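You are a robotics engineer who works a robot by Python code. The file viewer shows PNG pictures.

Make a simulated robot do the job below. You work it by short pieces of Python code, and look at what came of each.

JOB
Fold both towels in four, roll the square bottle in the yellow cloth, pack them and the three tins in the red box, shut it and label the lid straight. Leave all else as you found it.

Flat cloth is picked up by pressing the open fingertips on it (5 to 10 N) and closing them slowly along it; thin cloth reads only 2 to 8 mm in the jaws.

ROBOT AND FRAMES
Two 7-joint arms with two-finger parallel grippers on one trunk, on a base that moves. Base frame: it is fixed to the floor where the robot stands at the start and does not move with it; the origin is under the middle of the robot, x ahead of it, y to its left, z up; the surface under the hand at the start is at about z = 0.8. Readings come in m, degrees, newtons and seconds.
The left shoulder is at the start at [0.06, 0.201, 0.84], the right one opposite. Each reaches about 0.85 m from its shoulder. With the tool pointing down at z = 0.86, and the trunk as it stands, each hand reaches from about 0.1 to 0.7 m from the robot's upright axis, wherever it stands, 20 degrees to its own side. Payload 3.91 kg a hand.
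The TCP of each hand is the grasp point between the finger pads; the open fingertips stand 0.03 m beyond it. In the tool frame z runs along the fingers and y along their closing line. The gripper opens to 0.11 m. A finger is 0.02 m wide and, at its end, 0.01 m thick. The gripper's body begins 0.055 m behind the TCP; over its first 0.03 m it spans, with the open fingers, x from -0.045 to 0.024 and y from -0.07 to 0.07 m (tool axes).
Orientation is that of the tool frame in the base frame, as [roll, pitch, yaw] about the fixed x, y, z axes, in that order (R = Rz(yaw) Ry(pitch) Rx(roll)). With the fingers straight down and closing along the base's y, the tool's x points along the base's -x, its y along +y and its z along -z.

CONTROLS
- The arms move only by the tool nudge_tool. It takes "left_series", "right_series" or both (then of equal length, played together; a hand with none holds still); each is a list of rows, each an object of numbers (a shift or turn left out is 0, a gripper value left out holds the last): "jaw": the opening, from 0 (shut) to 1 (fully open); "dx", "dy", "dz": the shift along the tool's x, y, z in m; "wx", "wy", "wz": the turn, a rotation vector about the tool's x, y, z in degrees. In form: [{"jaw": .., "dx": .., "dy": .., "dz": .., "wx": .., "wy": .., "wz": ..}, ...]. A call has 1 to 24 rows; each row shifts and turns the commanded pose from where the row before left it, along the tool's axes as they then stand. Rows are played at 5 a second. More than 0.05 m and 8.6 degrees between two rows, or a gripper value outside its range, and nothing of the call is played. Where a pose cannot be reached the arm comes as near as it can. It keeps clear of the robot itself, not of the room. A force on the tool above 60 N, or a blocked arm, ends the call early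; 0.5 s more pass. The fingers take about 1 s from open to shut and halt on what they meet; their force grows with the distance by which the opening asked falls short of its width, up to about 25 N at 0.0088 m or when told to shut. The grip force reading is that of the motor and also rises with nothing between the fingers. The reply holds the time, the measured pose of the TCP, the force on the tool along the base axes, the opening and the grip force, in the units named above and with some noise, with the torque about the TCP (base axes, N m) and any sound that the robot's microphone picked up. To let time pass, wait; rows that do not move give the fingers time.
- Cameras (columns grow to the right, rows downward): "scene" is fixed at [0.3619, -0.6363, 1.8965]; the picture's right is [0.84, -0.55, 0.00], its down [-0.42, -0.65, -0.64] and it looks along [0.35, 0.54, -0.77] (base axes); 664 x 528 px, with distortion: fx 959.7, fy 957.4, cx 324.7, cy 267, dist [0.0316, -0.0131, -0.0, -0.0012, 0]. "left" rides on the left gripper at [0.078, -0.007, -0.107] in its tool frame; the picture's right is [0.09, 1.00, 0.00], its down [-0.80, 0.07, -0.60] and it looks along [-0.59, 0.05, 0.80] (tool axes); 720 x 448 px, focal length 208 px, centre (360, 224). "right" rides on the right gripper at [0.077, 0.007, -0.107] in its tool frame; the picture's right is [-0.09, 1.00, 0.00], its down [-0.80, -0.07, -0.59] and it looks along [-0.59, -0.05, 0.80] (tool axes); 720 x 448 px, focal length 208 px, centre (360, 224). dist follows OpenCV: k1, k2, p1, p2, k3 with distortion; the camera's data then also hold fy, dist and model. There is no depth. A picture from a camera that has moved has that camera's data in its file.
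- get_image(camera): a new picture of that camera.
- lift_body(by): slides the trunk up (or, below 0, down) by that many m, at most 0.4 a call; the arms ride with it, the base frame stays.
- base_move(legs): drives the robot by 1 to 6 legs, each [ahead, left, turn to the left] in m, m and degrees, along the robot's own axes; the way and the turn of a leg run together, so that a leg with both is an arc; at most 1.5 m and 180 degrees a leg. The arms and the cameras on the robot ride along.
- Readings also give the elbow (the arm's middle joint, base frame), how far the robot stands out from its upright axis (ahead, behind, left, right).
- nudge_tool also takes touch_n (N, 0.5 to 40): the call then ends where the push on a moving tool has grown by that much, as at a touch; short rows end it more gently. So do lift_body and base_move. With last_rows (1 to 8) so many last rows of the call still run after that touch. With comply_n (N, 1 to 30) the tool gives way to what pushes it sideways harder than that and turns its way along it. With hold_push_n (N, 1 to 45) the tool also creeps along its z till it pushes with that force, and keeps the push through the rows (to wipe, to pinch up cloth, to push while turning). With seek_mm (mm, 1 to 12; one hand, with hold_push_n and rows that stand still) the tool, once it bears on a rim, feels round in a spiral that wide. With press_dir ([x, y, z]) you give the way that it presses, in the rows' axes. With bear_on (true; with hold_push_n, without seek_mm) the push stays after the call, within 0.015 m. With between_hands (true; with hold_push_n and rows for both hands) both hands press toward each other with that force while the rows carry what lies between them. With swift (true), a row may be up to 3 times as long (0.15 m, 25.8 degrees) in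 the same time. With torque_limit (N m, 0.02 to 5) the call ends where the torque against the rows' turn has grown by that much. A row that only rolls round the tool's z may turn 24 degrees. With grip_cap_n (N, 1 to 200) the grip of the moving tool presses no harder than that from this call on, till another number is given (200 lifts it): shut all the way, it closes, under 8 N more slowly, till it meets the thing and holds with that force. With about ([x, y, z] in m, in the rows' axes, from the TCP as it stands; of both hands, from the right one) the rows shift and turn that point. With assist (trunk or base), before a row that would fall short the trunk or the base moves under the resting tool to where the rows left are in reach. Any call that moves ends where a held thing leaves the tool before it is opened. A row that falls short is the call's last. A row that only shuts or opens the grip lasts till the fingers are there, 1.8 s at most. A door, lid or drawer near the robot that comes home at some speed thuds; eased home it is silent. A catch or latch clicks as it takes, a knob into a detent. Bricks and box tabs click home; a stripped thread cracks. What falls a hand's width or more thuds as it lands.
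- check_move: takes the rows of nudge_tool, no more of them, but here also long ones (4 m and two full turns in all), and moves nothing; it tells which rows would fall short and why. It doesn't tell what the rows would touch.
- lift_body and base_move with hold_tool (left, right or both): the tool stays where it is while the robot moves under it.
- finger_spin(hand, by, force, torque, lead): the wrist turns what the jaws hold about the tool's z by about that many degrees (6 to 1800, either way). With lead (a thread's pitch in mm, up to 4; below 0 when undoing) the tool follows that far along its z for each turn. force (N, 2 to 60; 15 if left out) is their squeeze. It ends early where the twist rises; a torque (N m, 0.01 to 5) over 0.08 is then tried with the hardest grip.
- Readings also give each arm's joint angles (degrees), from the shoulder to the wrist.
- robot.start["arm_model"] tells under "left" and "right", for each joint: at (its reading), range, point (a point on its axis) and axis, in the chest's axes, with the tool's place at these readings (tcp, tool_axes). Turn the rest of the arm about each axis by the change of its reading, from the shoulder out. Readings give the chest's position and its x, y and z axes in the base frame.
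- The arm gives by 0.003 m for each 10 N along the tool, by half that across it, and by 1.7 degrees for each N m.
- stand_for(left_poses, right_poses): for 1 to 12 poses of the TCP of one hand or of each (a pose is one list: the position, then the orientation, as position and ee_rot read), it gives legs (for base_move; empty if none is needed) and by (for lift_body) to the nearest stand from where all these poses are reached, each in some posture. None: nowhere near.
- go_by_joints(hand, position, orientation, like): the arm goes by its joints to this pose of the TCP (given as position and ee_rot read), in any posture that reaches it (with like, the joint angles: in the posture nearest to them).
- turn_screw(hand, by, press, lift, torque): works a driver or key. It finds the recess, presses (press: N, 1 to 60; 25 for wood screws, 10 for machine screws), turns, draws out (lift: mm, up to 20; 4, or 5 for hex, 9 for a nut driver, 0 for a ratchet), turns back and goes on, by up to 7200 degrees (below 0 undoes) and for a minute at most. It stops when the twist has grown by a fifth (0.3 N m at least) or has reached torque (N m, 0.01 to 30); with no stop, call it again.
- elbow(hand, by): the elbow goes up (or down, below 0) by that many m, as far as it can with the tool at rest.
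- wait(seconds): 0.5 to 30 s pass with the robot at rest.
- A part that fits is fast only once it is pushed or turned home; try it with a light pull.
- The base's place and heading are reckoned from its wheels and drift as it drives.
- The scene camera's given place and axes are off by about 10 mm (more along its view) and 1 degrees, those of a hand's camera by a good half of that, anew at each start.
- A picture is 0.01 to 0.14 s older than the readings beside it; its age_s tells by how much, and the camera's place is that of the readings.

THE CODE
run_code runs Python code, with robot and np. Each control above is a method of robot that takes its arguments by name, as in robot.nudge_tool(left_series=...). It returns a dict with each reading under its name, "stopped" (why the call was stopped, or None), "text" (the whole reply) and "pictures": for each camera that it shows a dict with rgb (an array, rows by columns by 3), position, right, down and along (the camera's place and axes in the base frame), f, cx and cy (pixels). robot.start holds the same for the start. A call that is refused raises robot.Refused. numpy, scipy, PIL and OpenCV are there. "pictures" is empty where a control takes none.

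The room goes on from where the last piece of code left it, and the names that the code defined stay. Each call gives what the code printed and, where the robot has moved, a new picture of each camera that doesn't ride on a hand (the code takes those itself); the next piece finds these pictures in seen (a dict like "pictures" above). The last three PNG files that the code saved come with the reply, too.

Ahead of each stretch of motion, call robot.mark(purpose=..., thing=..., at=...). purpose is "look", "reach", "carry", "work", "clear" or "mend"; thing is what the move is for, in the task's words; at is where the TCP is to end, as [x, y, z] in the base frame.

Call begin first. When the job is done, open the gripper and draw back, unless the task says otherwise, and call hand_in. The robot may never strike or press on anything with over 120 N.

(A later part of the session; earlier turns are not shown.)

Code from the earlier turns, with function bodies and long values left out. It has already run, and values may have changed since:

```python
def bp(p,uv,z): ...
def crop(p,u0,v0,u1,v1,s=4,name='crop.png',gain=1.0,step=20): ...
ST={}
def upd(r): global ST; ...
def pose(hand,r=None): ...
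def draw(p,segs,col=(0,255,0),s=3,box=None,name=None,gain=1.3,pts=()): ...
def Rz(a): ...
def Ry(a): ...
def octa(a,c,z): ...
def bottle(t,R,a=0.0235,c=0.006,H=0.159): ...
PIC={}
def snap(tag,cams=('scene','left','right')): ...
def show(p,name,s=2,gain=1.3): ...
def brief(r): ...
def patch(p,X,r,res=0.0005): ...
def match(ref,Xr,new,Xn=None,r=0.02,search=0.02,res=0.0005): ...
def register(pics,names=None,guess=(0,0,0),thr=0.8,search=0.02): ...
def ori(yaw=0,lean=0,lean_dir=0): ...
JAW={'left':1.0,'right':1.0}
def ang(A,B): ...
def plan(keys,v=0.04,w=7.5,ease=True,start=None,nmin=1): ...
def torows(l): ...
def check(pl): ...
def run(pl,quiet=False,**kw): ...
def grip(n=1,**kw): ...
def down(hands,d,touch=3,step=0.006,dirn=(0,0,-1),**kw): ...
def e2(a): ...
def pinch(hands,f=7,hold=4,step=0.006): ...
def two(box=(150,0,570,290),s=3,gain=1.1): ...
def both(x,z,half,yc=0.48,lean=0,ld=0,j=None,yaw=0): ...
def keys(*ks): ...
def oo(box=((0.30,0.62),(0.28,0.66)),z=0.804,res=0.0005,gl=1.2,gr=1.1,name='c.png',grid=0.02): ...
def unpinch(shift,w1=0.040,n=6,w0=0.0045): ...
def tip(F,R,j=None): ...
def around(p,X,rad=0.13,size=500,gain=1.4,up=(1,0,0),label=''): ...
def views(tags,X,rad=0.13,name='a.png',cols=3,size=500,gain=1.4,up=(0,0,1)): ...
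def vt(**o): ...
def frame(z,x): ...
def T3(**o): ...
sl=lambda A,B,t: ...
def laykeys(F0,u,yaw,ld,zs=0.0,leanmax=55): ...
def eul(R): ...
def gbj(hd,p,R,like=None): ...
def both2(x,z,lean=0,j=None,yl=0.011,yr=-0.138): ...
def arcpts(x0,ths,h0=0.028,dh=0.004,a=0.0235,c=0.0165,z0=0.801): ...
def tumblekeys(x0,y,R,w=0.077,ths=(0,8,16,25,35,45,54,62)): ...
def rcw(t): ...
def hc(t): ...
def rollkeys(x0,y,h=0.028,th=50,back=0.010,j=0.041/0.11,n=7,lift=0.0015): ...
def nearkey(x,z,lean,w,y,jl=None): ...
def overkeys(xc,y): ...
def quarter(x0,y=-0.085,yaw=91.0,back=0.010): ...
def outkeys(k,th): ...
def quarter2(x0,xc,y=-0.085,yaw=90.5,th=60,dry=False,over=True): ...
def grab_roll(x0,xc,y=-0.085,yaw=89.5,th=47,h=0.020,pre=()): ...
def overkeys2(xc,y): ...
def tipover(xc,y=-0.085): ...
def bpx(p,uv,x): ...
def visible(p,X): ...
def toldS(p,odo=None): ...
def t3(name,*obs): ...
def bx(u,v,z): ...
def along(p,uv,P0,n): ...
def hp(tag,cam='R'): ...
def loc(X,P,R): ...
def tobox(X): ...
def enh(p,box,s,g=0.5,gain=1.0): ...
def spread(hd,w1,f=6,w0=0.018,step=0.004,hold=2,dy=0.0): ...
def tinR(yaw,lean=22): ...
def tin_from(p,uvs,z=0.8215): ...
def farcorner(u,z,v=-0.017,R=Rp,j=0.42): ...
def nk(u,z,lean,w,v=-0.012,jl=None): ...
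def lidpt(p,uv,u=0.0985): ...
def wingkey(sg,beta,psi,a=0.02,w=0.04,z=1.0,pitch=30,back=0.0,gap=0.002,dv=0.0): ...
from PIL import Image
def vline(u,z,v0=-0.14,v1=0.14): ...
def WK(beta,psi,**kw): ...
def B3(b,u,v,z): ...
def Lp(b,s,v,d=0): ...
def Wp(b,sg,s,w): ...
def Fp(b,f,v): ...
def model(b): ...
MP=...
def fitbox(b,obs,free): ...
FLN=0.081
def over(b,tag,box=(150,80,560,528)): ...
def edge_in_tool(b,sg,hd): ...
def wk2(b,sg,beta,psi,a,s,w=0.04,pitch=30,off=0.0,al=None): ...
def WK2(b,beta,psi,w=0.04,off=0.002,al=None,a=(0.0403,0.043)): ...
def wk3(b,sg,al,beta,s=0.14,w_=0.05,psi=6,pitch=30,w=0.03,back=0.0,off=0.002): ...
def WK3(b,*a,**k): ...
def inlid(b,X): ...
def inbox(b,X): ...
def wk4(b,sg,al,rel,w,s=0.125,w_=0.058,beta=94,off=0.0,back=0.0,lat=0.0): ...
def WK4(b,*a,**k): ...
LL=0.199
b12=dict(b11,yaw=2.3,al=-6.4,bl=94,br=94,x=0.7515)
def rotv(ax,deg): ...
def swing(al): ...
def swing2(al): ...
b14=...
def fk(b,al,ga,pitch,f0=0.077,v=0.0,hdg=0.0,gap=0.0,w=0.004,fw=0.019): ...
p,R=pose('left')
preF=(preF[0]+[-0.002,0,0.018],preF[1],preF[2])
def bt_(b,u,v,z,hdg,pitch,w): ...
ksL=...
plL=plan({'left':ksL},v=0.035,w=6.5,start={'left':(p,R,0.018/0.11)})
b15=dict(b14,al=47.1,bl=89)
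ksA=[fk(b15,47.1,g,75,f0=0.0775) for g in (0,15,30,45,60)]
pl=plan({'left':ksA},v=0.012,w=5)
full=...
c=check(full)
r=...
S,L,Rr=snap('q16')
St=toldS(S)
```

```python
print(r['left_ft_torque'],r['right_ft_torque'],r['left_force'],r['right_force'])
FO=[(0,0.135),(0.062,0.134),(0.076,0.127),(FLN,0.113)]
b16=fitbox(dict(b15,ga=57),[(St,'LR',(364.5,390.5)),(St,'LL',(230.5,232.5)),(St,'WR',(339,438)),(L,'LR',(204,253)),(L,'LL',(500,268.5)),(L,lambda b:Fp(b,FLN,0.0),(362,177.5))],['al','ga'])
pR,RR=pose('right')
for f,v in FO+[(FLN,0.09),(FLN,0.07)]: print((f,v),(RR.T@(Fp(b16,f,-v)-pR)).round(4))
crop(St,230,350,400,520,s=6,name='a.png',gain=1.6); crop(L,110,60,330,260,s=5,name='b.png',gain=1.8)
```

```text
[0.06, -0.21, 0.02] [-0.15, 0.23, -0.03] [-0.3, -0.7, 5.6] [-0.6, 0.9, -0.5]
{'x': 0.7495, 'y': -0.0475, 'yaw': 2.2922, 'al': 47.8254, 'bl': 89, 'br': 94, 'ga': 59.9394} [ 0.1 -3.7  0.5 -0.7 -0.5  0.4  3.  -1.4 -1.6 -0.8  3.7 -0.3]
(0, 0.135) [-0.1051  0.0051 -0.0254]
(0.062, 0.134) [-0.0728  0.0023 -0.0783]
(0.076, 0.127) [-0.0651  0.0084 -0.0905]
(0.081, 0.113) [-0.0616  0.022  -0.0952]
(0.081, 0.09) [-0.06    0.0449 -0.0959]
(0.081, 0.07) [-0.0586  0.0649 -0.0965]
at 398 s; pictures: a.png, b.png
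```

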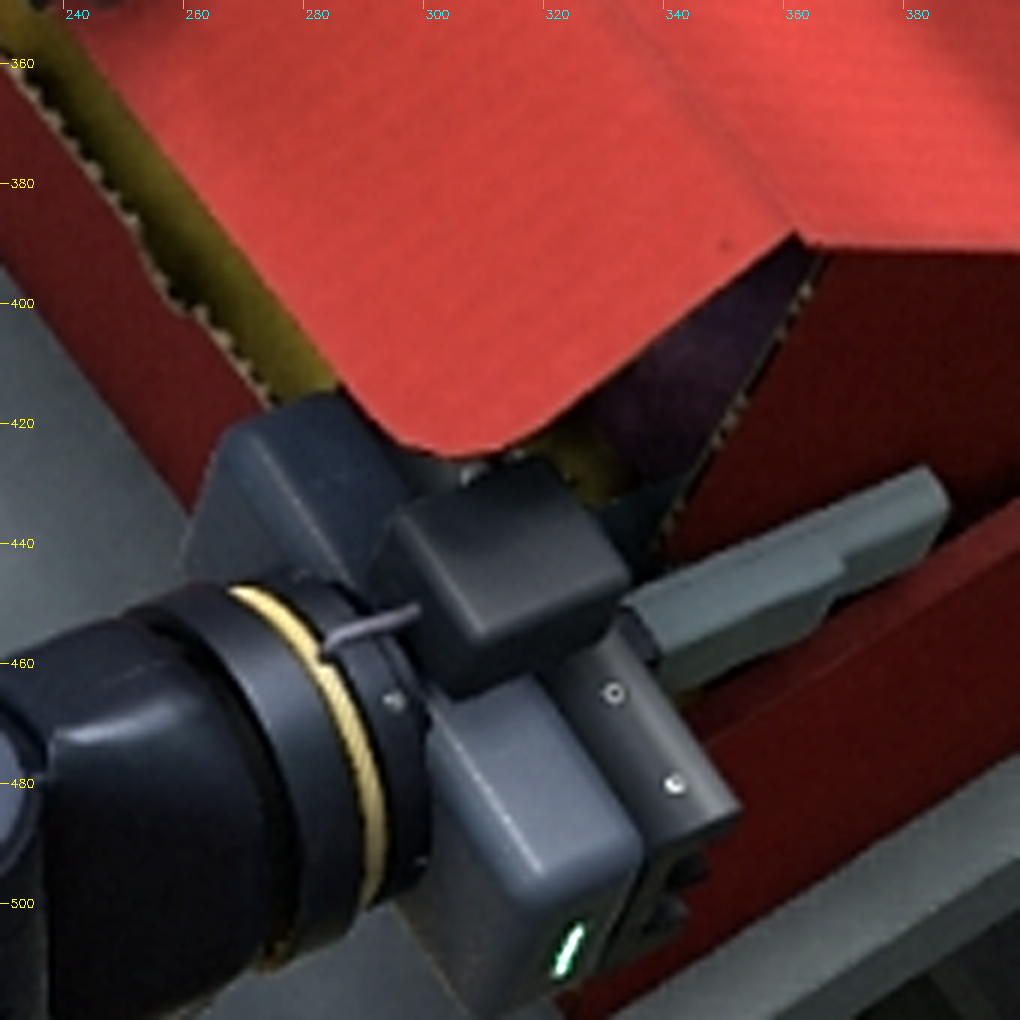

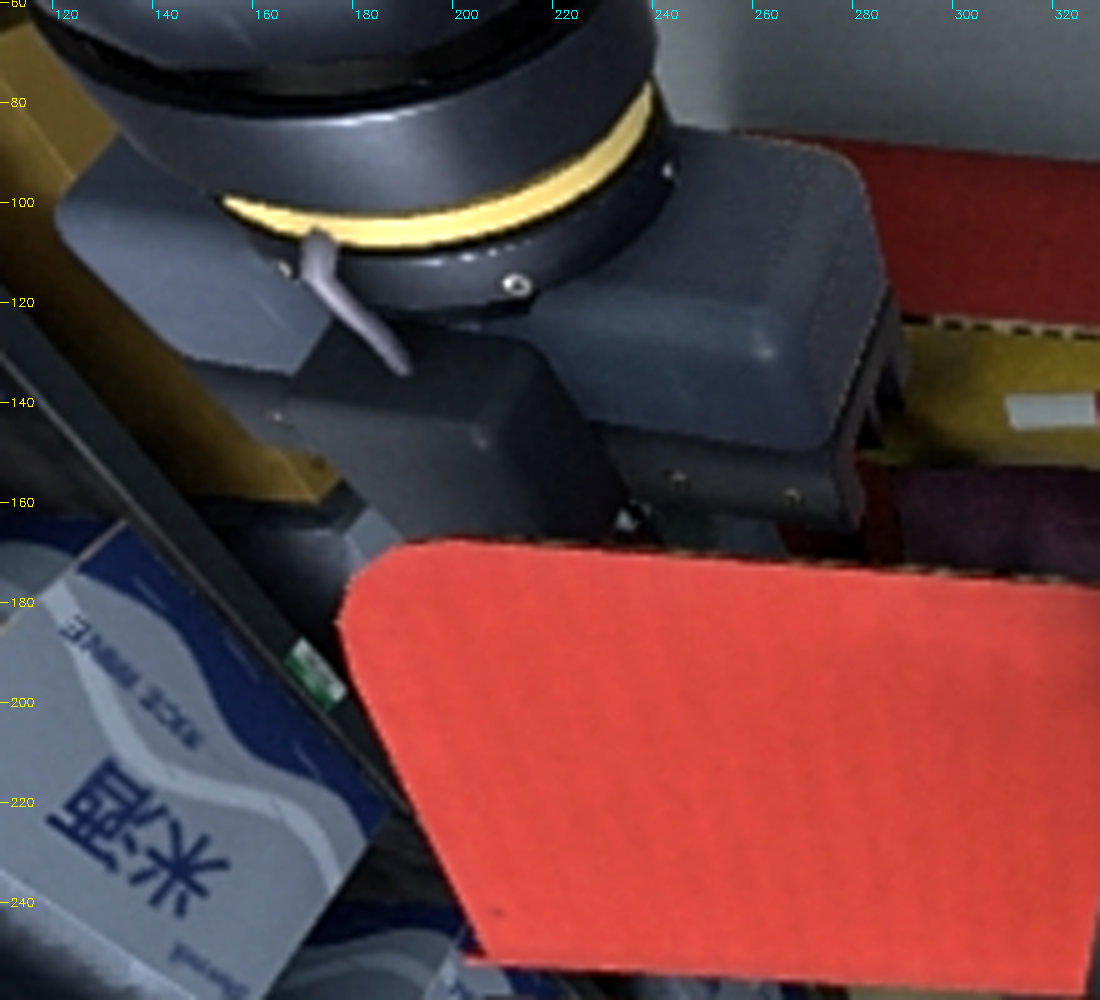

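```python
r=upd(robot.wait(seconds=0.5)); print(r['left_mean force'],r['right_mean force'],r['left_ft_torque'],r['right_ft_torque'],r['left_position'],r['right_position'])
A=crop(toldS(PIC['q15S']),190,250,290,330,s=8,name=None,gain=2.2,step=10); B=crop(PIC['q15L'],410,80,500,190,s=7,name=None,gain=2.5,step=10)
Image.fromarray(A).save('a.png'); Image.fromarray(B).save('b.png')
crop(PIC['q16L'],430,120,540,230,s=7,name='c.png',gain=2.2,step=10)
pR,RR=pose('right')
for q in [(0.024,-0.07,-0.055),(0.024,0.07,-0.055),(0.024,0.0,-0.055),(0.024,0.07,-0.085),(0.01,-0.012,0.03),(0.01,-0.012,0.0),(0.078,0.007,-0.107)]: print(q,inbox(b16,pR+RR@np.array(q)).round(4))
```

```text
[-0.45, -1.21, 5.34] [-0.48, 1.03, -0.43] [0.04, -0.22, 0.01] [-0.15, 0.22, -0.03] [0.6314, -0.0534, 1.0421] [0.7085, -0.183, 0.9185]
(0.024, -0.07, -0.055) [-0.1086 -0.2003  0.9041]
(0.024, 0.07, -0.055) [-0.1023 -0.0607  0.9123]
(0.024, 0.0, -0.055) [-0.1054 -0.1305  0.9082]
(0.024, 0.07, -0.085) [-0.1314 -0.0598  0.9194]
(0.01, -0.012, 0.03) [-0.0202 -0.1459  0.901 ]
(0.01, -0.012, 0.0) [-0.0493 -0.145   0.9081]
(0.078, 0.007, -0.107) [-0.1683 -0.1183  0.8686]
at 398 s; pictures: scene, a.png, b.png, c.png
```

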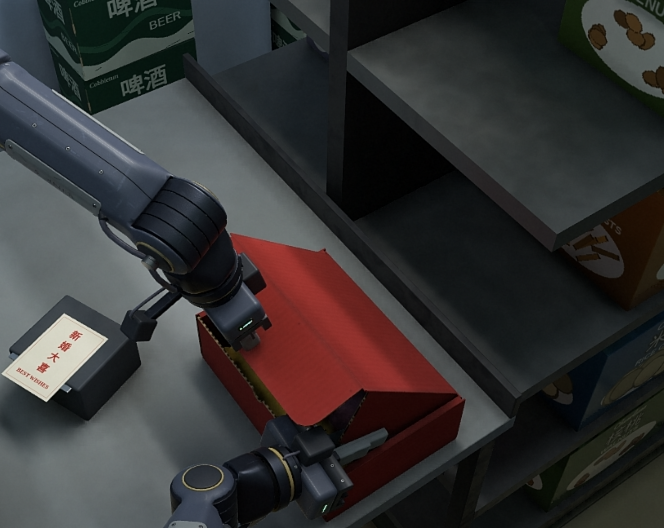

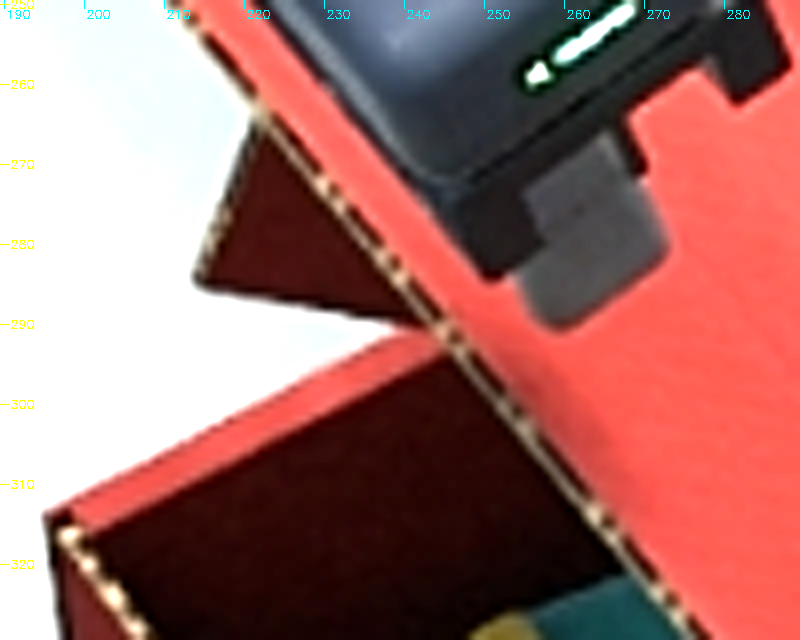

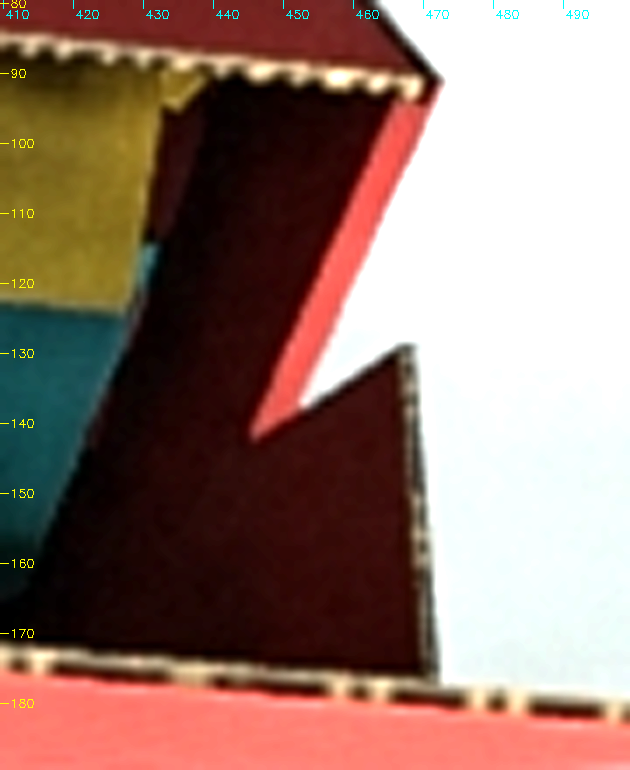

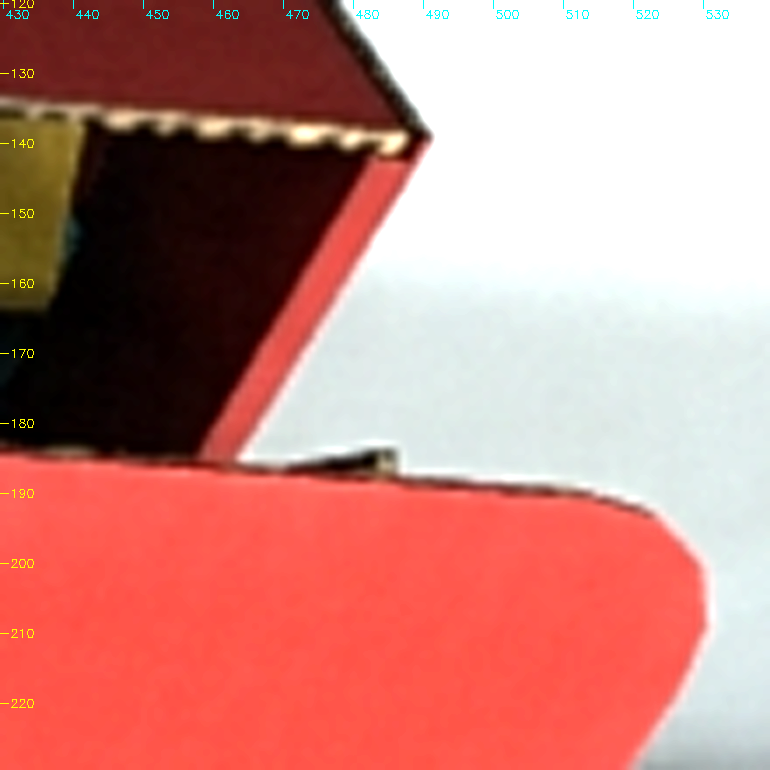

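```python
pR,RR=pose('right')
robot.mark(purpose='clear',thing='right wing of the lid',at=[float(x) for x in pR+[-0.06,-0.01,0]])
r=grip(right=0.017/0.11,grip_cap_n=200)
print(r['left_ft_torque'],r['right_ft_torque'])
S,L,Rr=snap('q17'); St=toldS(S)
draw(St,model(b16),s=4,box=(180,220,480,528),name='a.png',gain=1.4); draw(L,model(b16),s=3,box=(100,50,560,300),name='b.png',gain=1.5)
```

```text
t 399.3 stopped: None
  left [ 0.6295 -0.0536  1.0406] [-180.    15.  -178.1] F [-3.6 -1.1  3.3] w 0.0034 g 0.0 q [ -41   59   10   71  141  -61 -112]
  right [ 0.7084 -0.1834  0.9197] [163.9  76.  164. ] F [-0.1  0.3  0.6] w 0.0169 g 0.1 q [ 70  77  54 115 -22 -48 -66]
   right joints allow a turn about the tool's z of: [310.0, -180.0] | trunk travel left (down, up): [-0.572, 0.018] | robot x, y, heading: [0.1518, 0.116, -0.4] | chest position: [0.1532, 0.1137, 1.1282]
[0.02, -0.02, 0.01] [0.0, 0.1, -0.05]
at 399 s; pictures: scene, a.png, b.png
```

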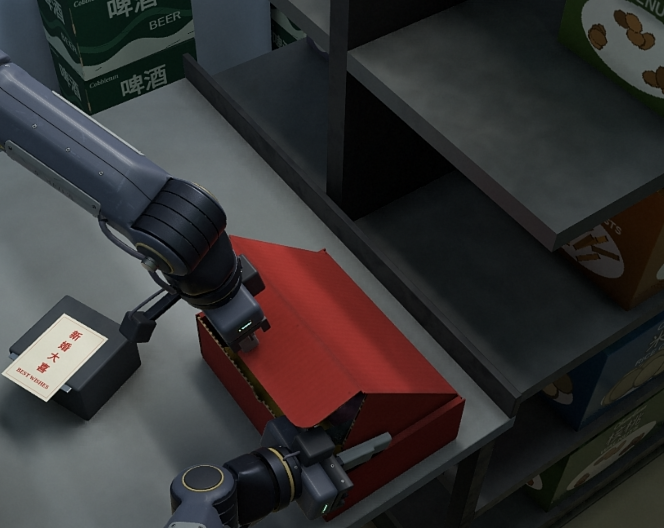

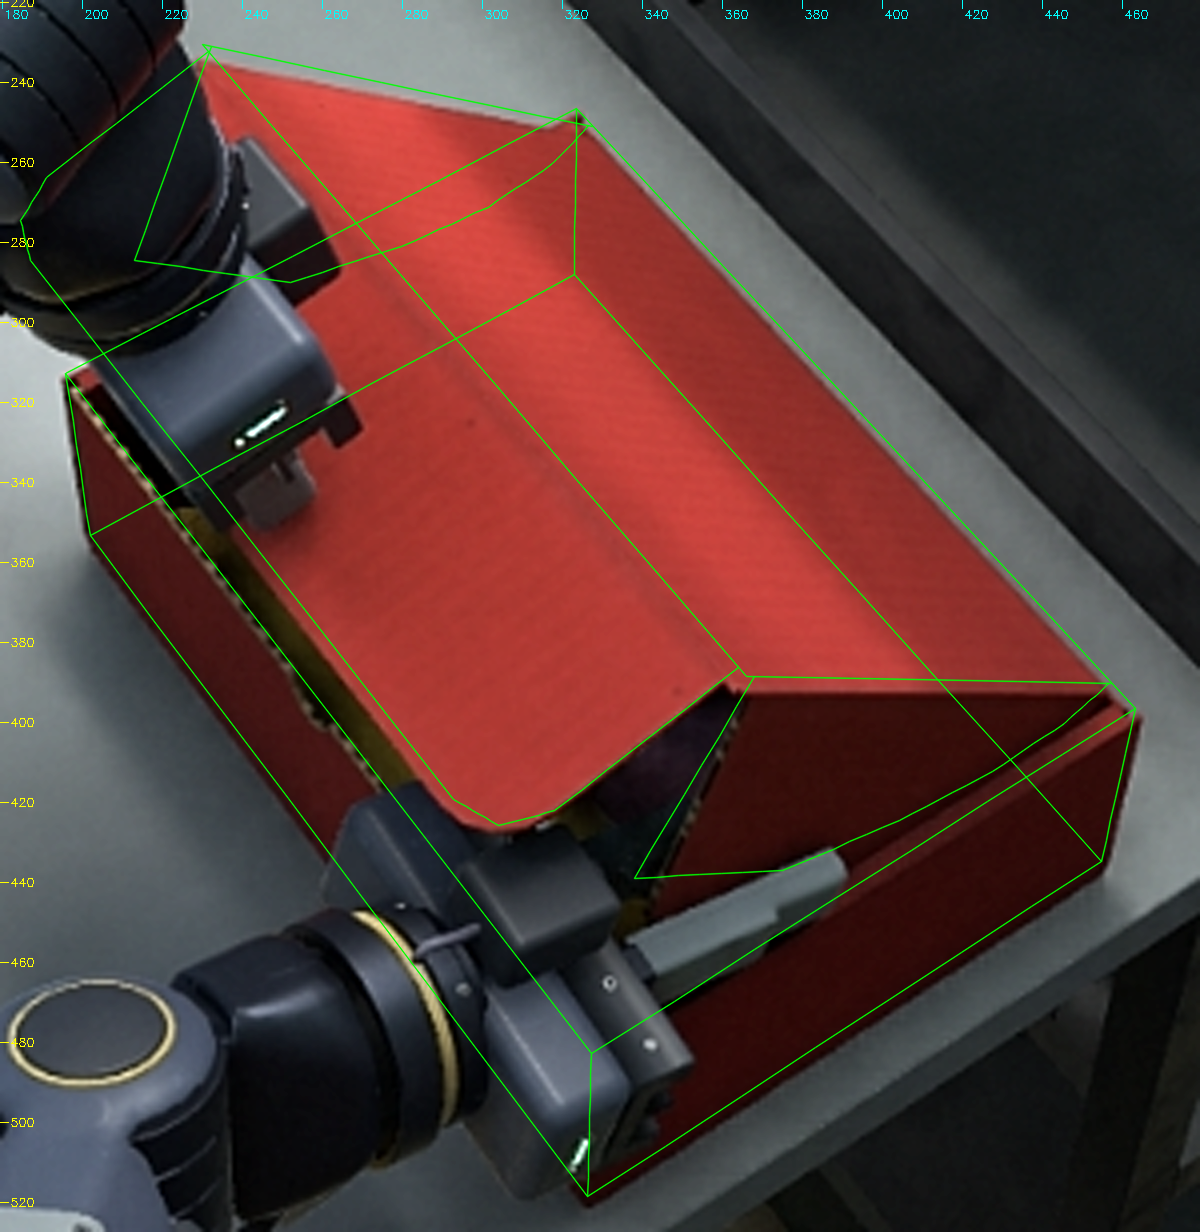

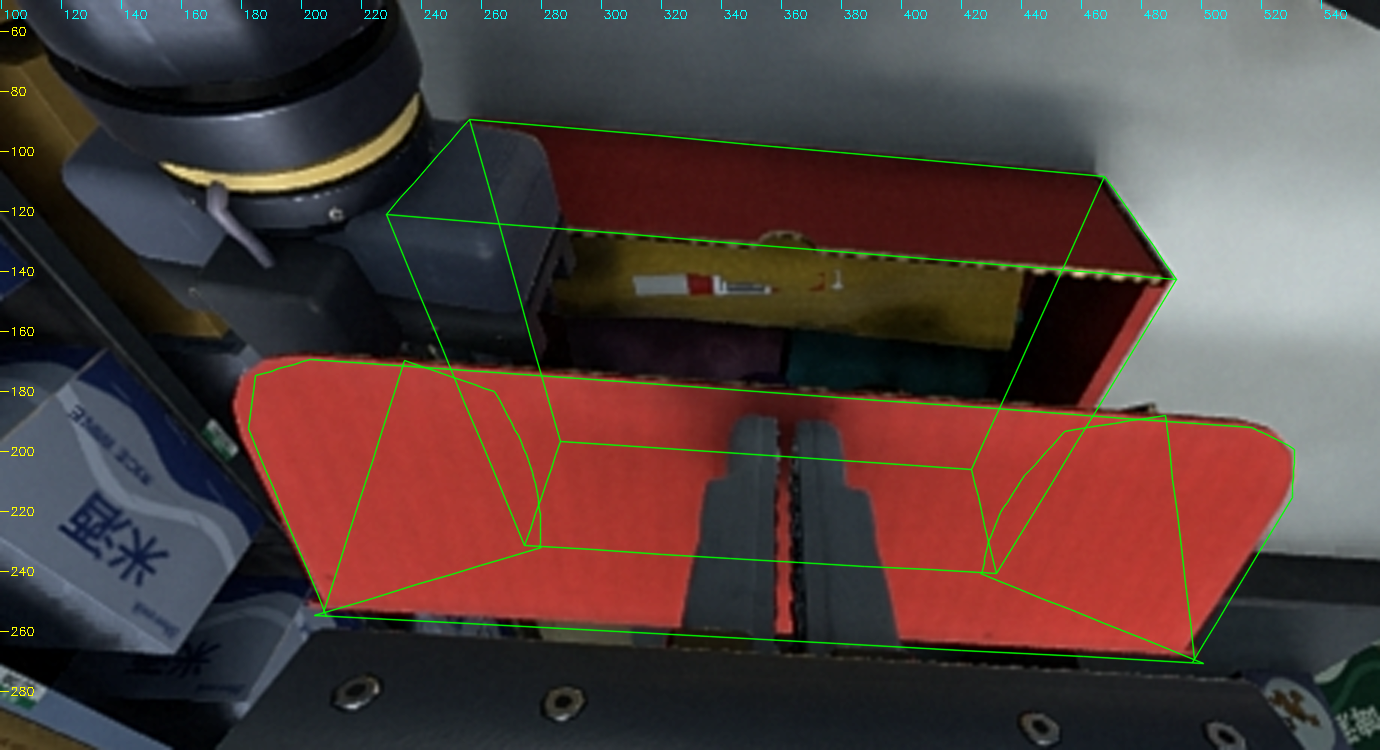

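```python
b17=fitbox(dict(b16,br=89),[(St,'LR',(363.5,392.5)),(St,'LL',(228.5,235)),(L,'LR',(202,251.5)),(L,'LL',(497,267.5)),(L,lambda b:Fp(b,FLN,0.0),(362,178.5))],['al','ga'])
def inflap(b,X):
    q=inlid(b,X); g=np.radians(b['ga']); ds,d=q[0]-LL,q[2]
    return np.array([ds*np.cos(g)+d*np.sin(g),q[1],ds*np.sin(g)-d*np.cos(g)])  # f, v, height over the outer side
pL,RL=pose('left')
for e in(-0.0095,0.0095): print('A edge',inflap(b17,pL+RL@[e,0,0.03]).round(4))
def lk_(b,al,s=0.12,v=-0.115,hdg=75,pitch=45,gap=0.0,w=0.004):
    """closed fingertips' lowest corner on the lid's top"""
    c=dict(b,al=al); h=b['yaw']+hdg; R=ori(h,90-pitch,h); n=Lp(c,0,0,-1)-Lp(c,0,0,0)
    cs=[R@np.array([x,y,0]) for x in(-0.009,0.009) for y in(-0.0105,0.0105)]; k=min(cs,key=lambda q:q@n)
    return tip(Lp(c,s,v,-0.0015-gap)-k,R,w/0.11)
pR,RR=pose('right')
kB=lk_(b17,b17['al'],gap=0.006)
ksR=[(pR+Rz(2.3)@np.array([-0.058,-0.002,0.005]),RR,JAW['right']),bt_(b17,-0.078,-0.185,0.94,12,22,0.014),bt_(b17,-0.025,-0.185,0.992,52,38,0.006),(kB[0]+Rz(2.3)@np.array([0.004,-0.02,0.012]),kB[1],kB[2]),kB]
plR=plan({'right':ksR},v=0.03,w=7); check(plR)
for k in plR['right']: print(inbox(b17,k[0]+0.03*k[1][:,2]).round(3),round(np.degrees(np.arcsin(-k[1][2,2])),1),' cam',inbox(b17,k[0]+k[1]@[0.078,0,-0.107]).round(3),'block',inbox(b17,k[0]+k[1]@[-0.045,0.02,-0.055]).round(3),'rail end',inbox(b17,k[0]+k[1]@[-0.024,0.07,-0.055]).round(3),inbox(b17,k[0]+k[1]@[0.024,0.07,-0.055]).round(3))
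print('flap tip',inbox(b17,Fp(b17,FLN,0)),'crease',inbox(b17,Fp(b17,0,0)))
```

```text
{'x': 0.7495, 'y': -0.0475, 'yaw': 2.2922, 'al': 48.8643, 'bl': 89, 'br': 89, 'ga': 55.6427} [-0.8 -3.2  1.  -0.9  5.1 -0.8  1.3 -1.   3.6 -0.2]
A edge [ 0.0553 -0.0014  0.0041]
A edge [ 0.0743 -0.0013  0.004 ]
16 rows; check: every row is in reach
[-0.017 -0.135  0.913] 13.4  cam [-0.168 -0.125  0.869] block [-0.089 -0.116  0.977] rail end [-0.091 -0.065  0.96 ] [-0.102 -0.061  0.914]
[-0.041 -0.135  0.913] 13.4  cam [-0.192 -0.125  0.869] block [-0.112 -0.115  0.978] rail end [-0.114 -0.064  0.961] [-0.125 -0.06   0.914]
[-0.072 -0.136  0.916] 13.4  cam [-0.223 -0.126  0.872] block [-0.143 -0.117  0.981] rail end [-0.145 -0.065  0.964] [-0.157 -0.062  0.917]
[-0.076 -0.144  0.921] 15.3  cam [-0.229 -0.144  0.882] block [-0.146 -0.128  0.987] rail end [-0.152 -0.077  0.97 ] [-0.165 -0.075  0.923]
[-0.077 -0.169  0.93 ] 18.7  cam [-0.231 -0.186  0.9  ] block [-0.145 -0.158  1.001] rail end [-0.157 -0.109  0.982] [-0.173 -0.11   0.936]
[-0.078 -0.185  0.94 ] 22.1  cam [-0.231 -0.218  0.92 ] block [-0.143 -0.179  1.014] rail end [-0.161 -0.131  0.995] [-0.179 -0.135  0.95 ]
[-0.076 -0.186  0.95 ] 24.6  cam [-0.225 -0.236  0.936] block [-0.138 -0.184  1.026] rail end [-0.162 -0.14   1.006] [-0.181 -0.147  0.963]
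[-0.07  -0.186  0.96 ] 27.2  cam [-0.212 -0.253  0.954] block [-0.129 -0.19   1.039] rail end [-0.159 -0.149  1.019] [-0.178 -0.159  0.976]
[-0.061 -0.186  0.971] 29.8  cam [-0.195 -0.269  0.971] block [-0.116 -0.194  1.051] rail end [-0.151 -0.157  1.032] [-0.171 -0.171  0.99 ]
[-0.05  -0.186  0.98 ] 32.4  cam [-0.174 -0.283  0.988] block [-0.101 -0.198  1.063] rail end [-0.141 -0.166  1.044] [-0.16  -0.182  1.004]
[-0.039 -0.186  0.987] 35.0  cam [-0.151 -0.295  1.002] block [-0.085 -0.201  1.072] rail end [-0.128 -0.174  1.055] [-0.147 -0.194  1.015]
[-0.027 -0.185  0.992] 37.6  cam [-0.126 -0.306  1.013] block [-0.068 -0.203  1.079] rail end [-0.115 -0.182  1.062] [-0.133 -0.204  1.024]
[-0.011 -0.18   0.994] 39.7  cam [-0.095 -0.311  1.021] block [-0.048 -0.2    1.083] rail end [-0.097 -0.185  1.066] [-0.114 -0.21   1.029]
[ 0.011 -0.165  0.995] 41.7  cam [-0.057 -0.304  1.028] block [-0.022 -0.186  1.085] rail end [-0.073 -0.177  1.069] [-0.087 -0.206  1.034]
[ 0.028 -0.145  0.996] 43.7  cam [-0.022 -0.289  1.034] block [-0.001 -0.167  1.087] rail end [-0.053 -0.164  1.072] [-0.064 -0.196  1.037]
[ 0.031 -0.124  0.993] 45.0  cam [-0.009 -0.27   1.034] block [ 0.004 -0.146  1.085] rail end [-0.048 -0.147  1.07 ] [-0.057 -0.18   1.036]
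[ 0.028 -0.112  0.984] 45.0  cam [-0.012 -0.258  1.026] block [ 0.001 -0.134  1.076] rail end [-0.051 -0.135  1.061] [-0.06  -0.168  1.027]
flap tip [-0.1271 -0.      1.0036] crease [-0.0487  0.      1.0239]
at 399 s; pictures: scene
```

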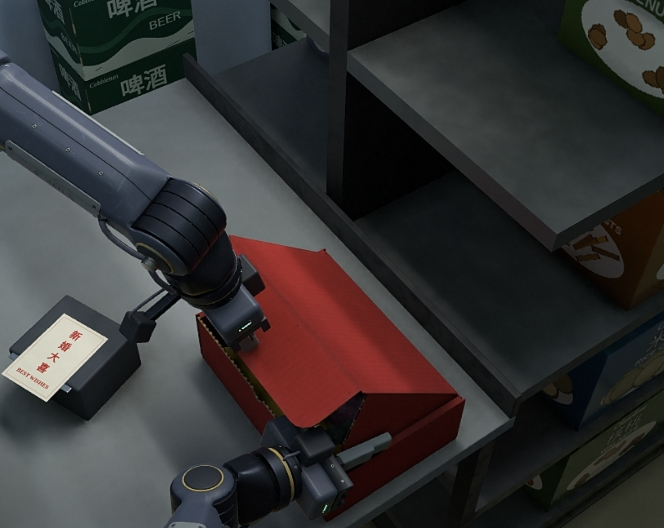

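```python
ksR=[(pR+Rz(2.3)@np.array([-0.068,-0.002,0.004]),RR,JAW['right']),bt_(b17,-0.086,-0.185,0.932,10,20,0.014),bt_(b17,-0.028,-0.185,0.99,52,38,0.006),(kB[0]+Rz(2.3)@np.array([0.004,-0.02,0.012]),kB[1],kB[2]),kB]
plR=plan({'right':ksR},v=0.033,w=7.5); c=check(plR)
robot.mark(purpose='reach',thing='lid',at=[float(x) for x in kB[0]])
r=run(plR)
S,L,Rr=snap('q18'); St=toldS(S)
over(b17,'q18')
```

```text
16 rows; check: every row is in reach
t 403.0 stopped: None
  left [ 0.6312 -0.0527  1.04  ] [ 179.9   15.  -178. ] F [-1.9 -0.3  2.5] w 0.0034 g 0.0 q [ -41   59   10   71  141  -62 -112]
  right [ 0.7773 -0.1785  1.0051] [ 179.8   44.9 -103. ] F [-0.3  0.2  0.3] w 0.0034 g 0.1 q [ 46  69  69  54 -37  77 -79]
   right joints allow a turn about the tool's z of: [280.0, -100.0] | trunk travel left (down, up): [-0.572, 0.018] | robot x, y, heading: [0.1518, 0.116, -0.4] | chest position: [0.1541, 0.1138, 1.1279]
  miss right [ 0.5  0.1 -0.1] 0.2
at 403 s; pictures: scene, a.png, b.png, c.png
```

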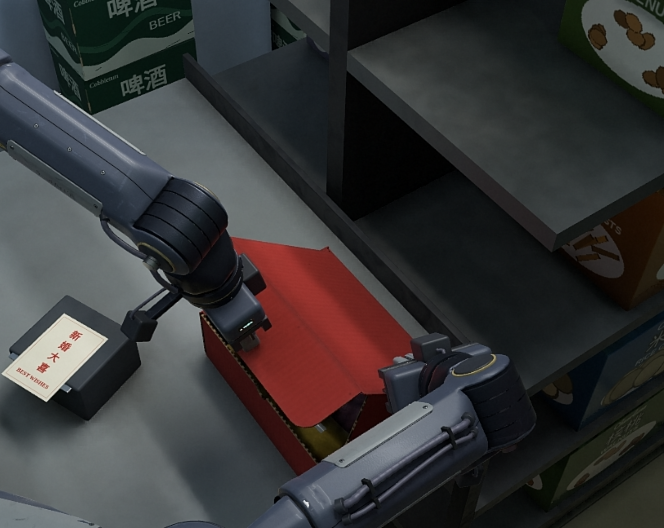

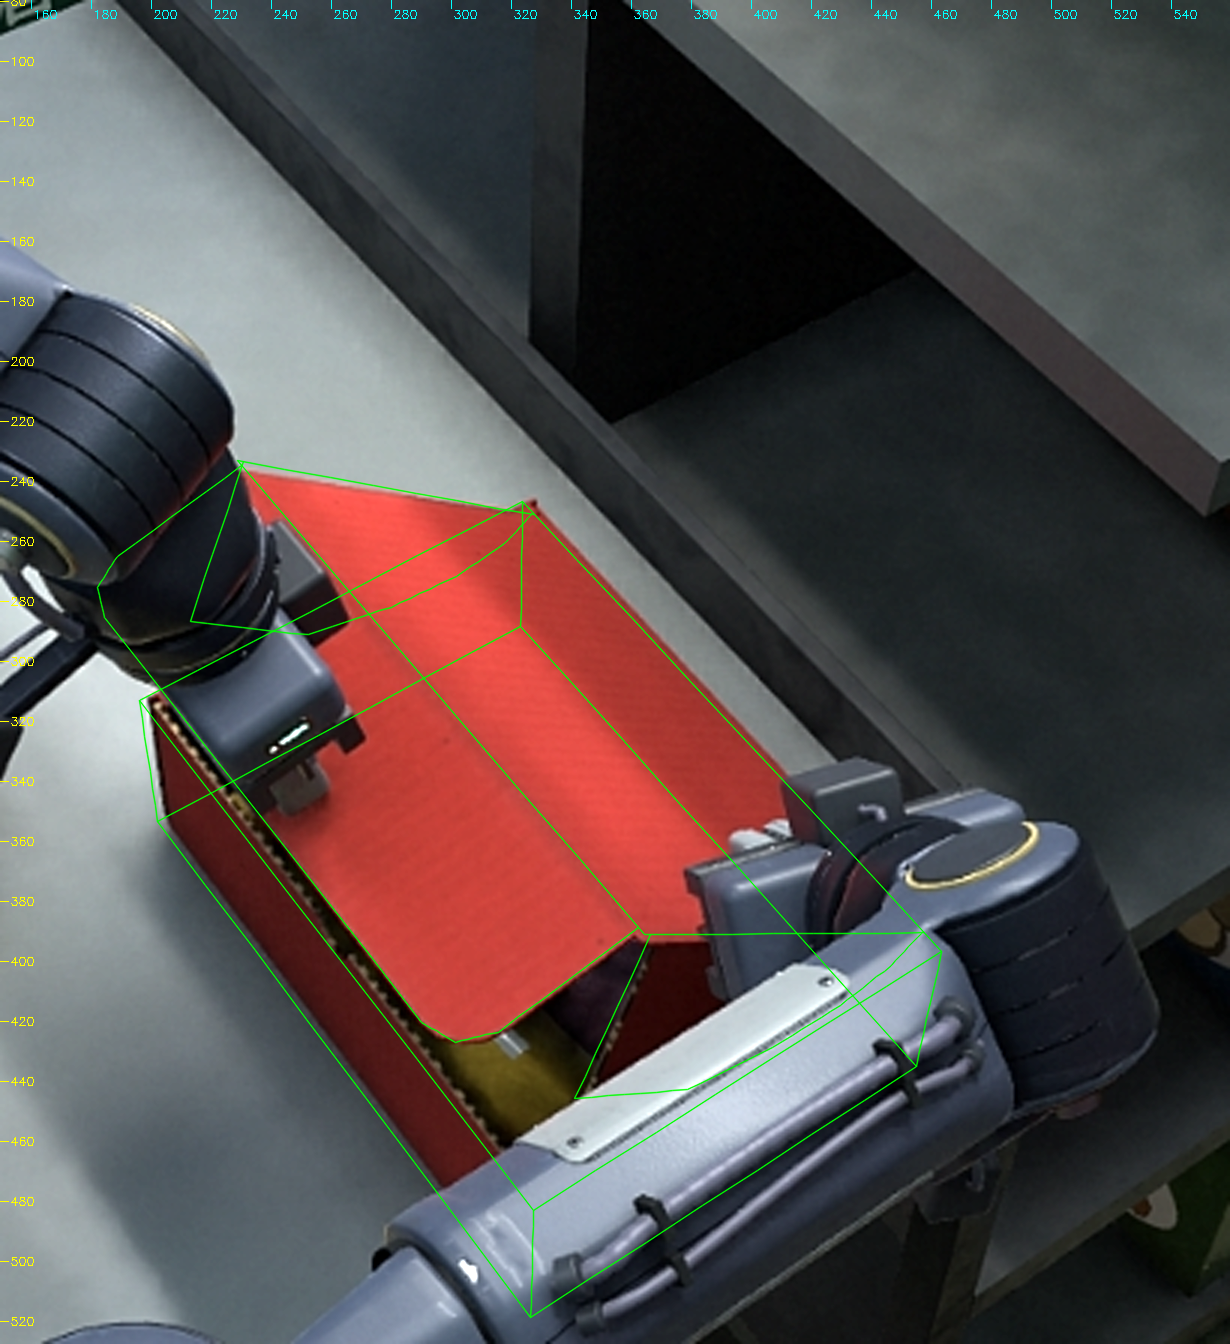

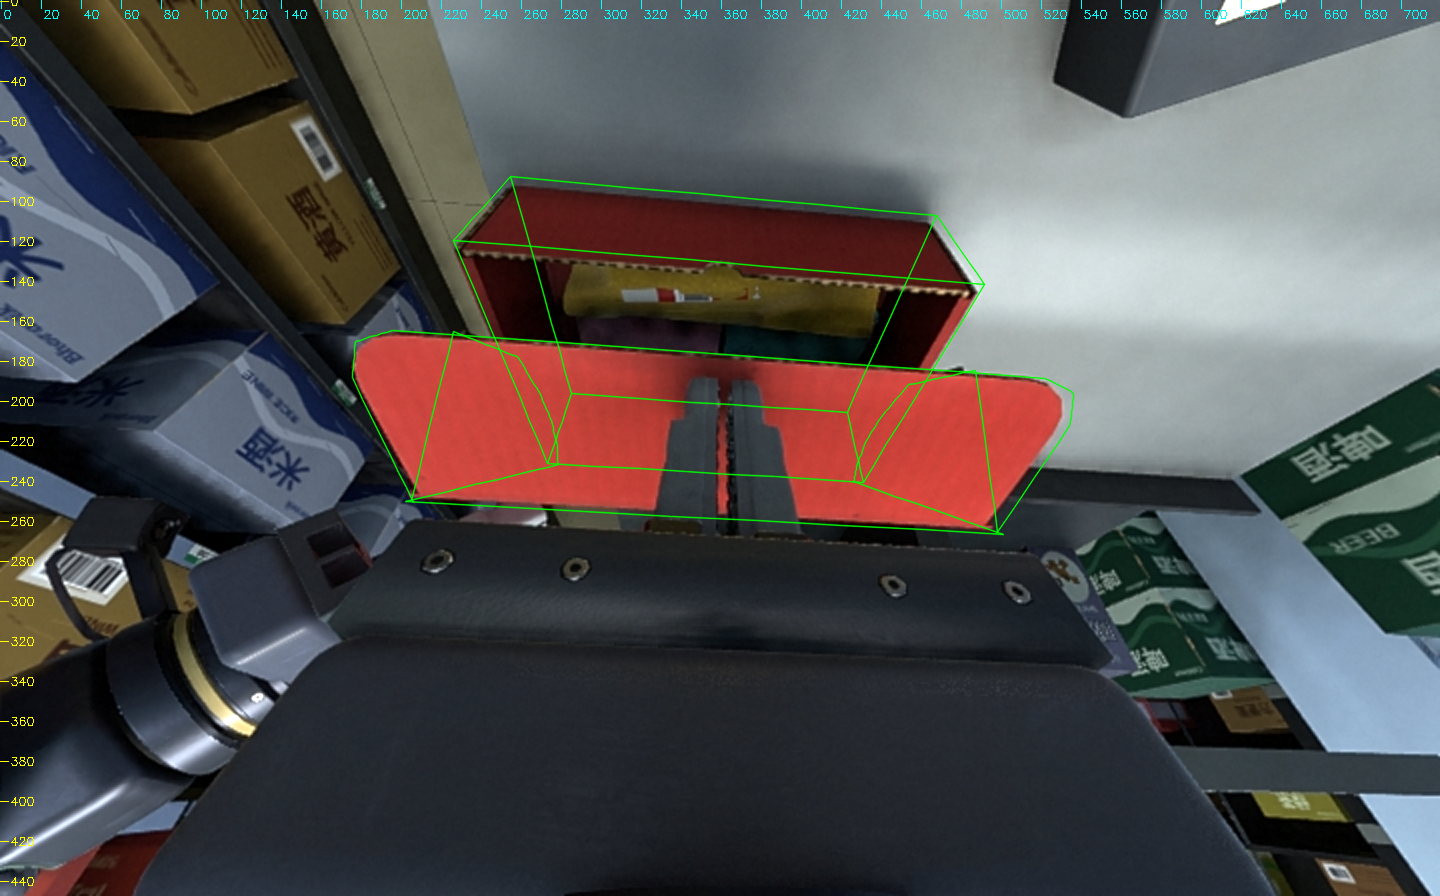

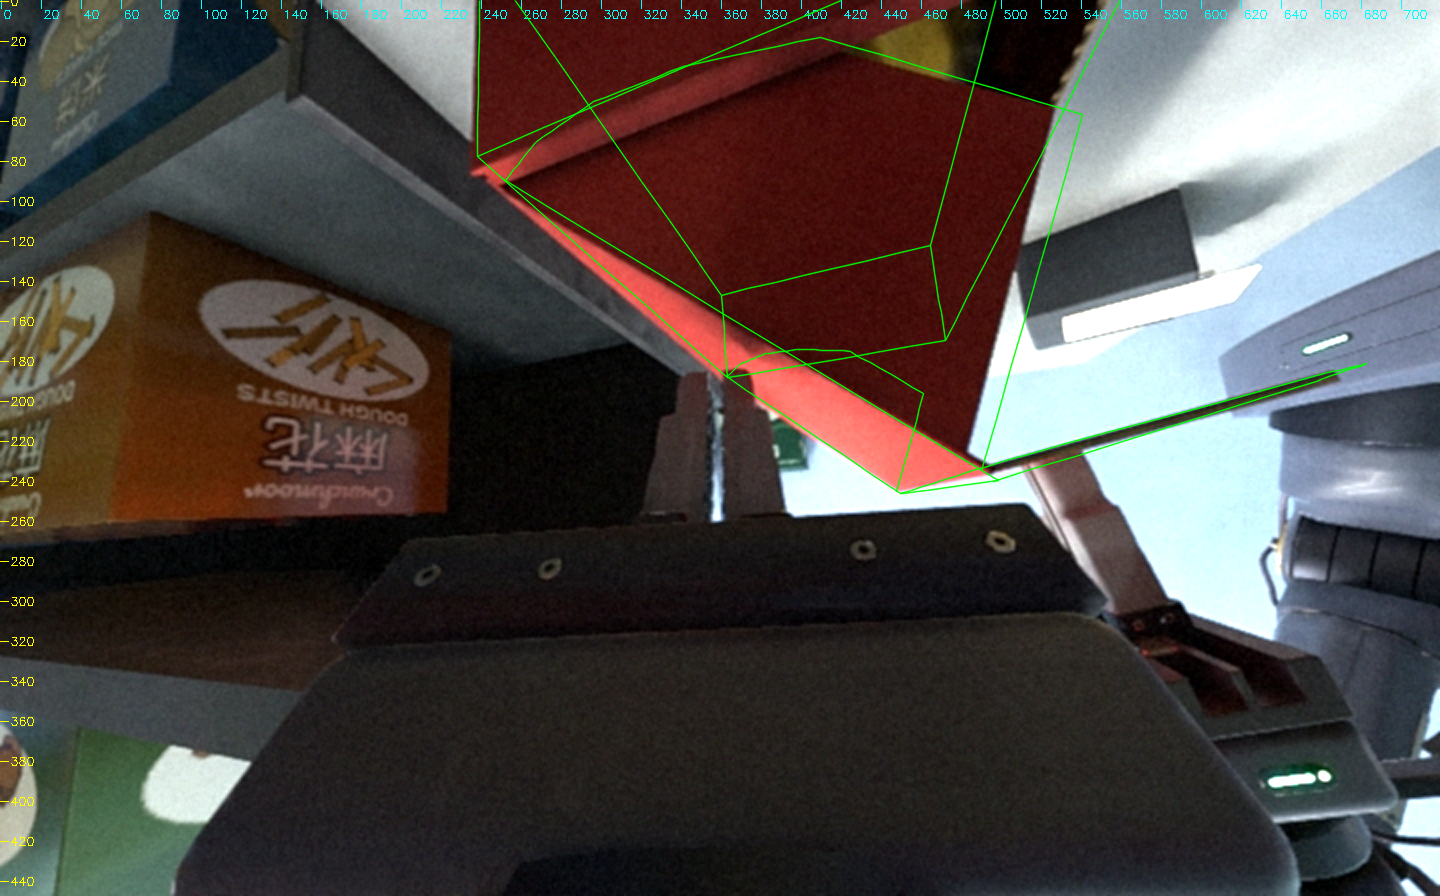

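```python
crop(L,160,80,550,280,s=3,name='a.png',gain=1.6); crop(Rr,220,0,700,270,s=3,name='b.png',gain=1.5); crop(St,180,220,420,500,s=4,name='c.png',gain=1.5)
```

```text
at 403 s; pictures: a.png, b.png, c.png
```

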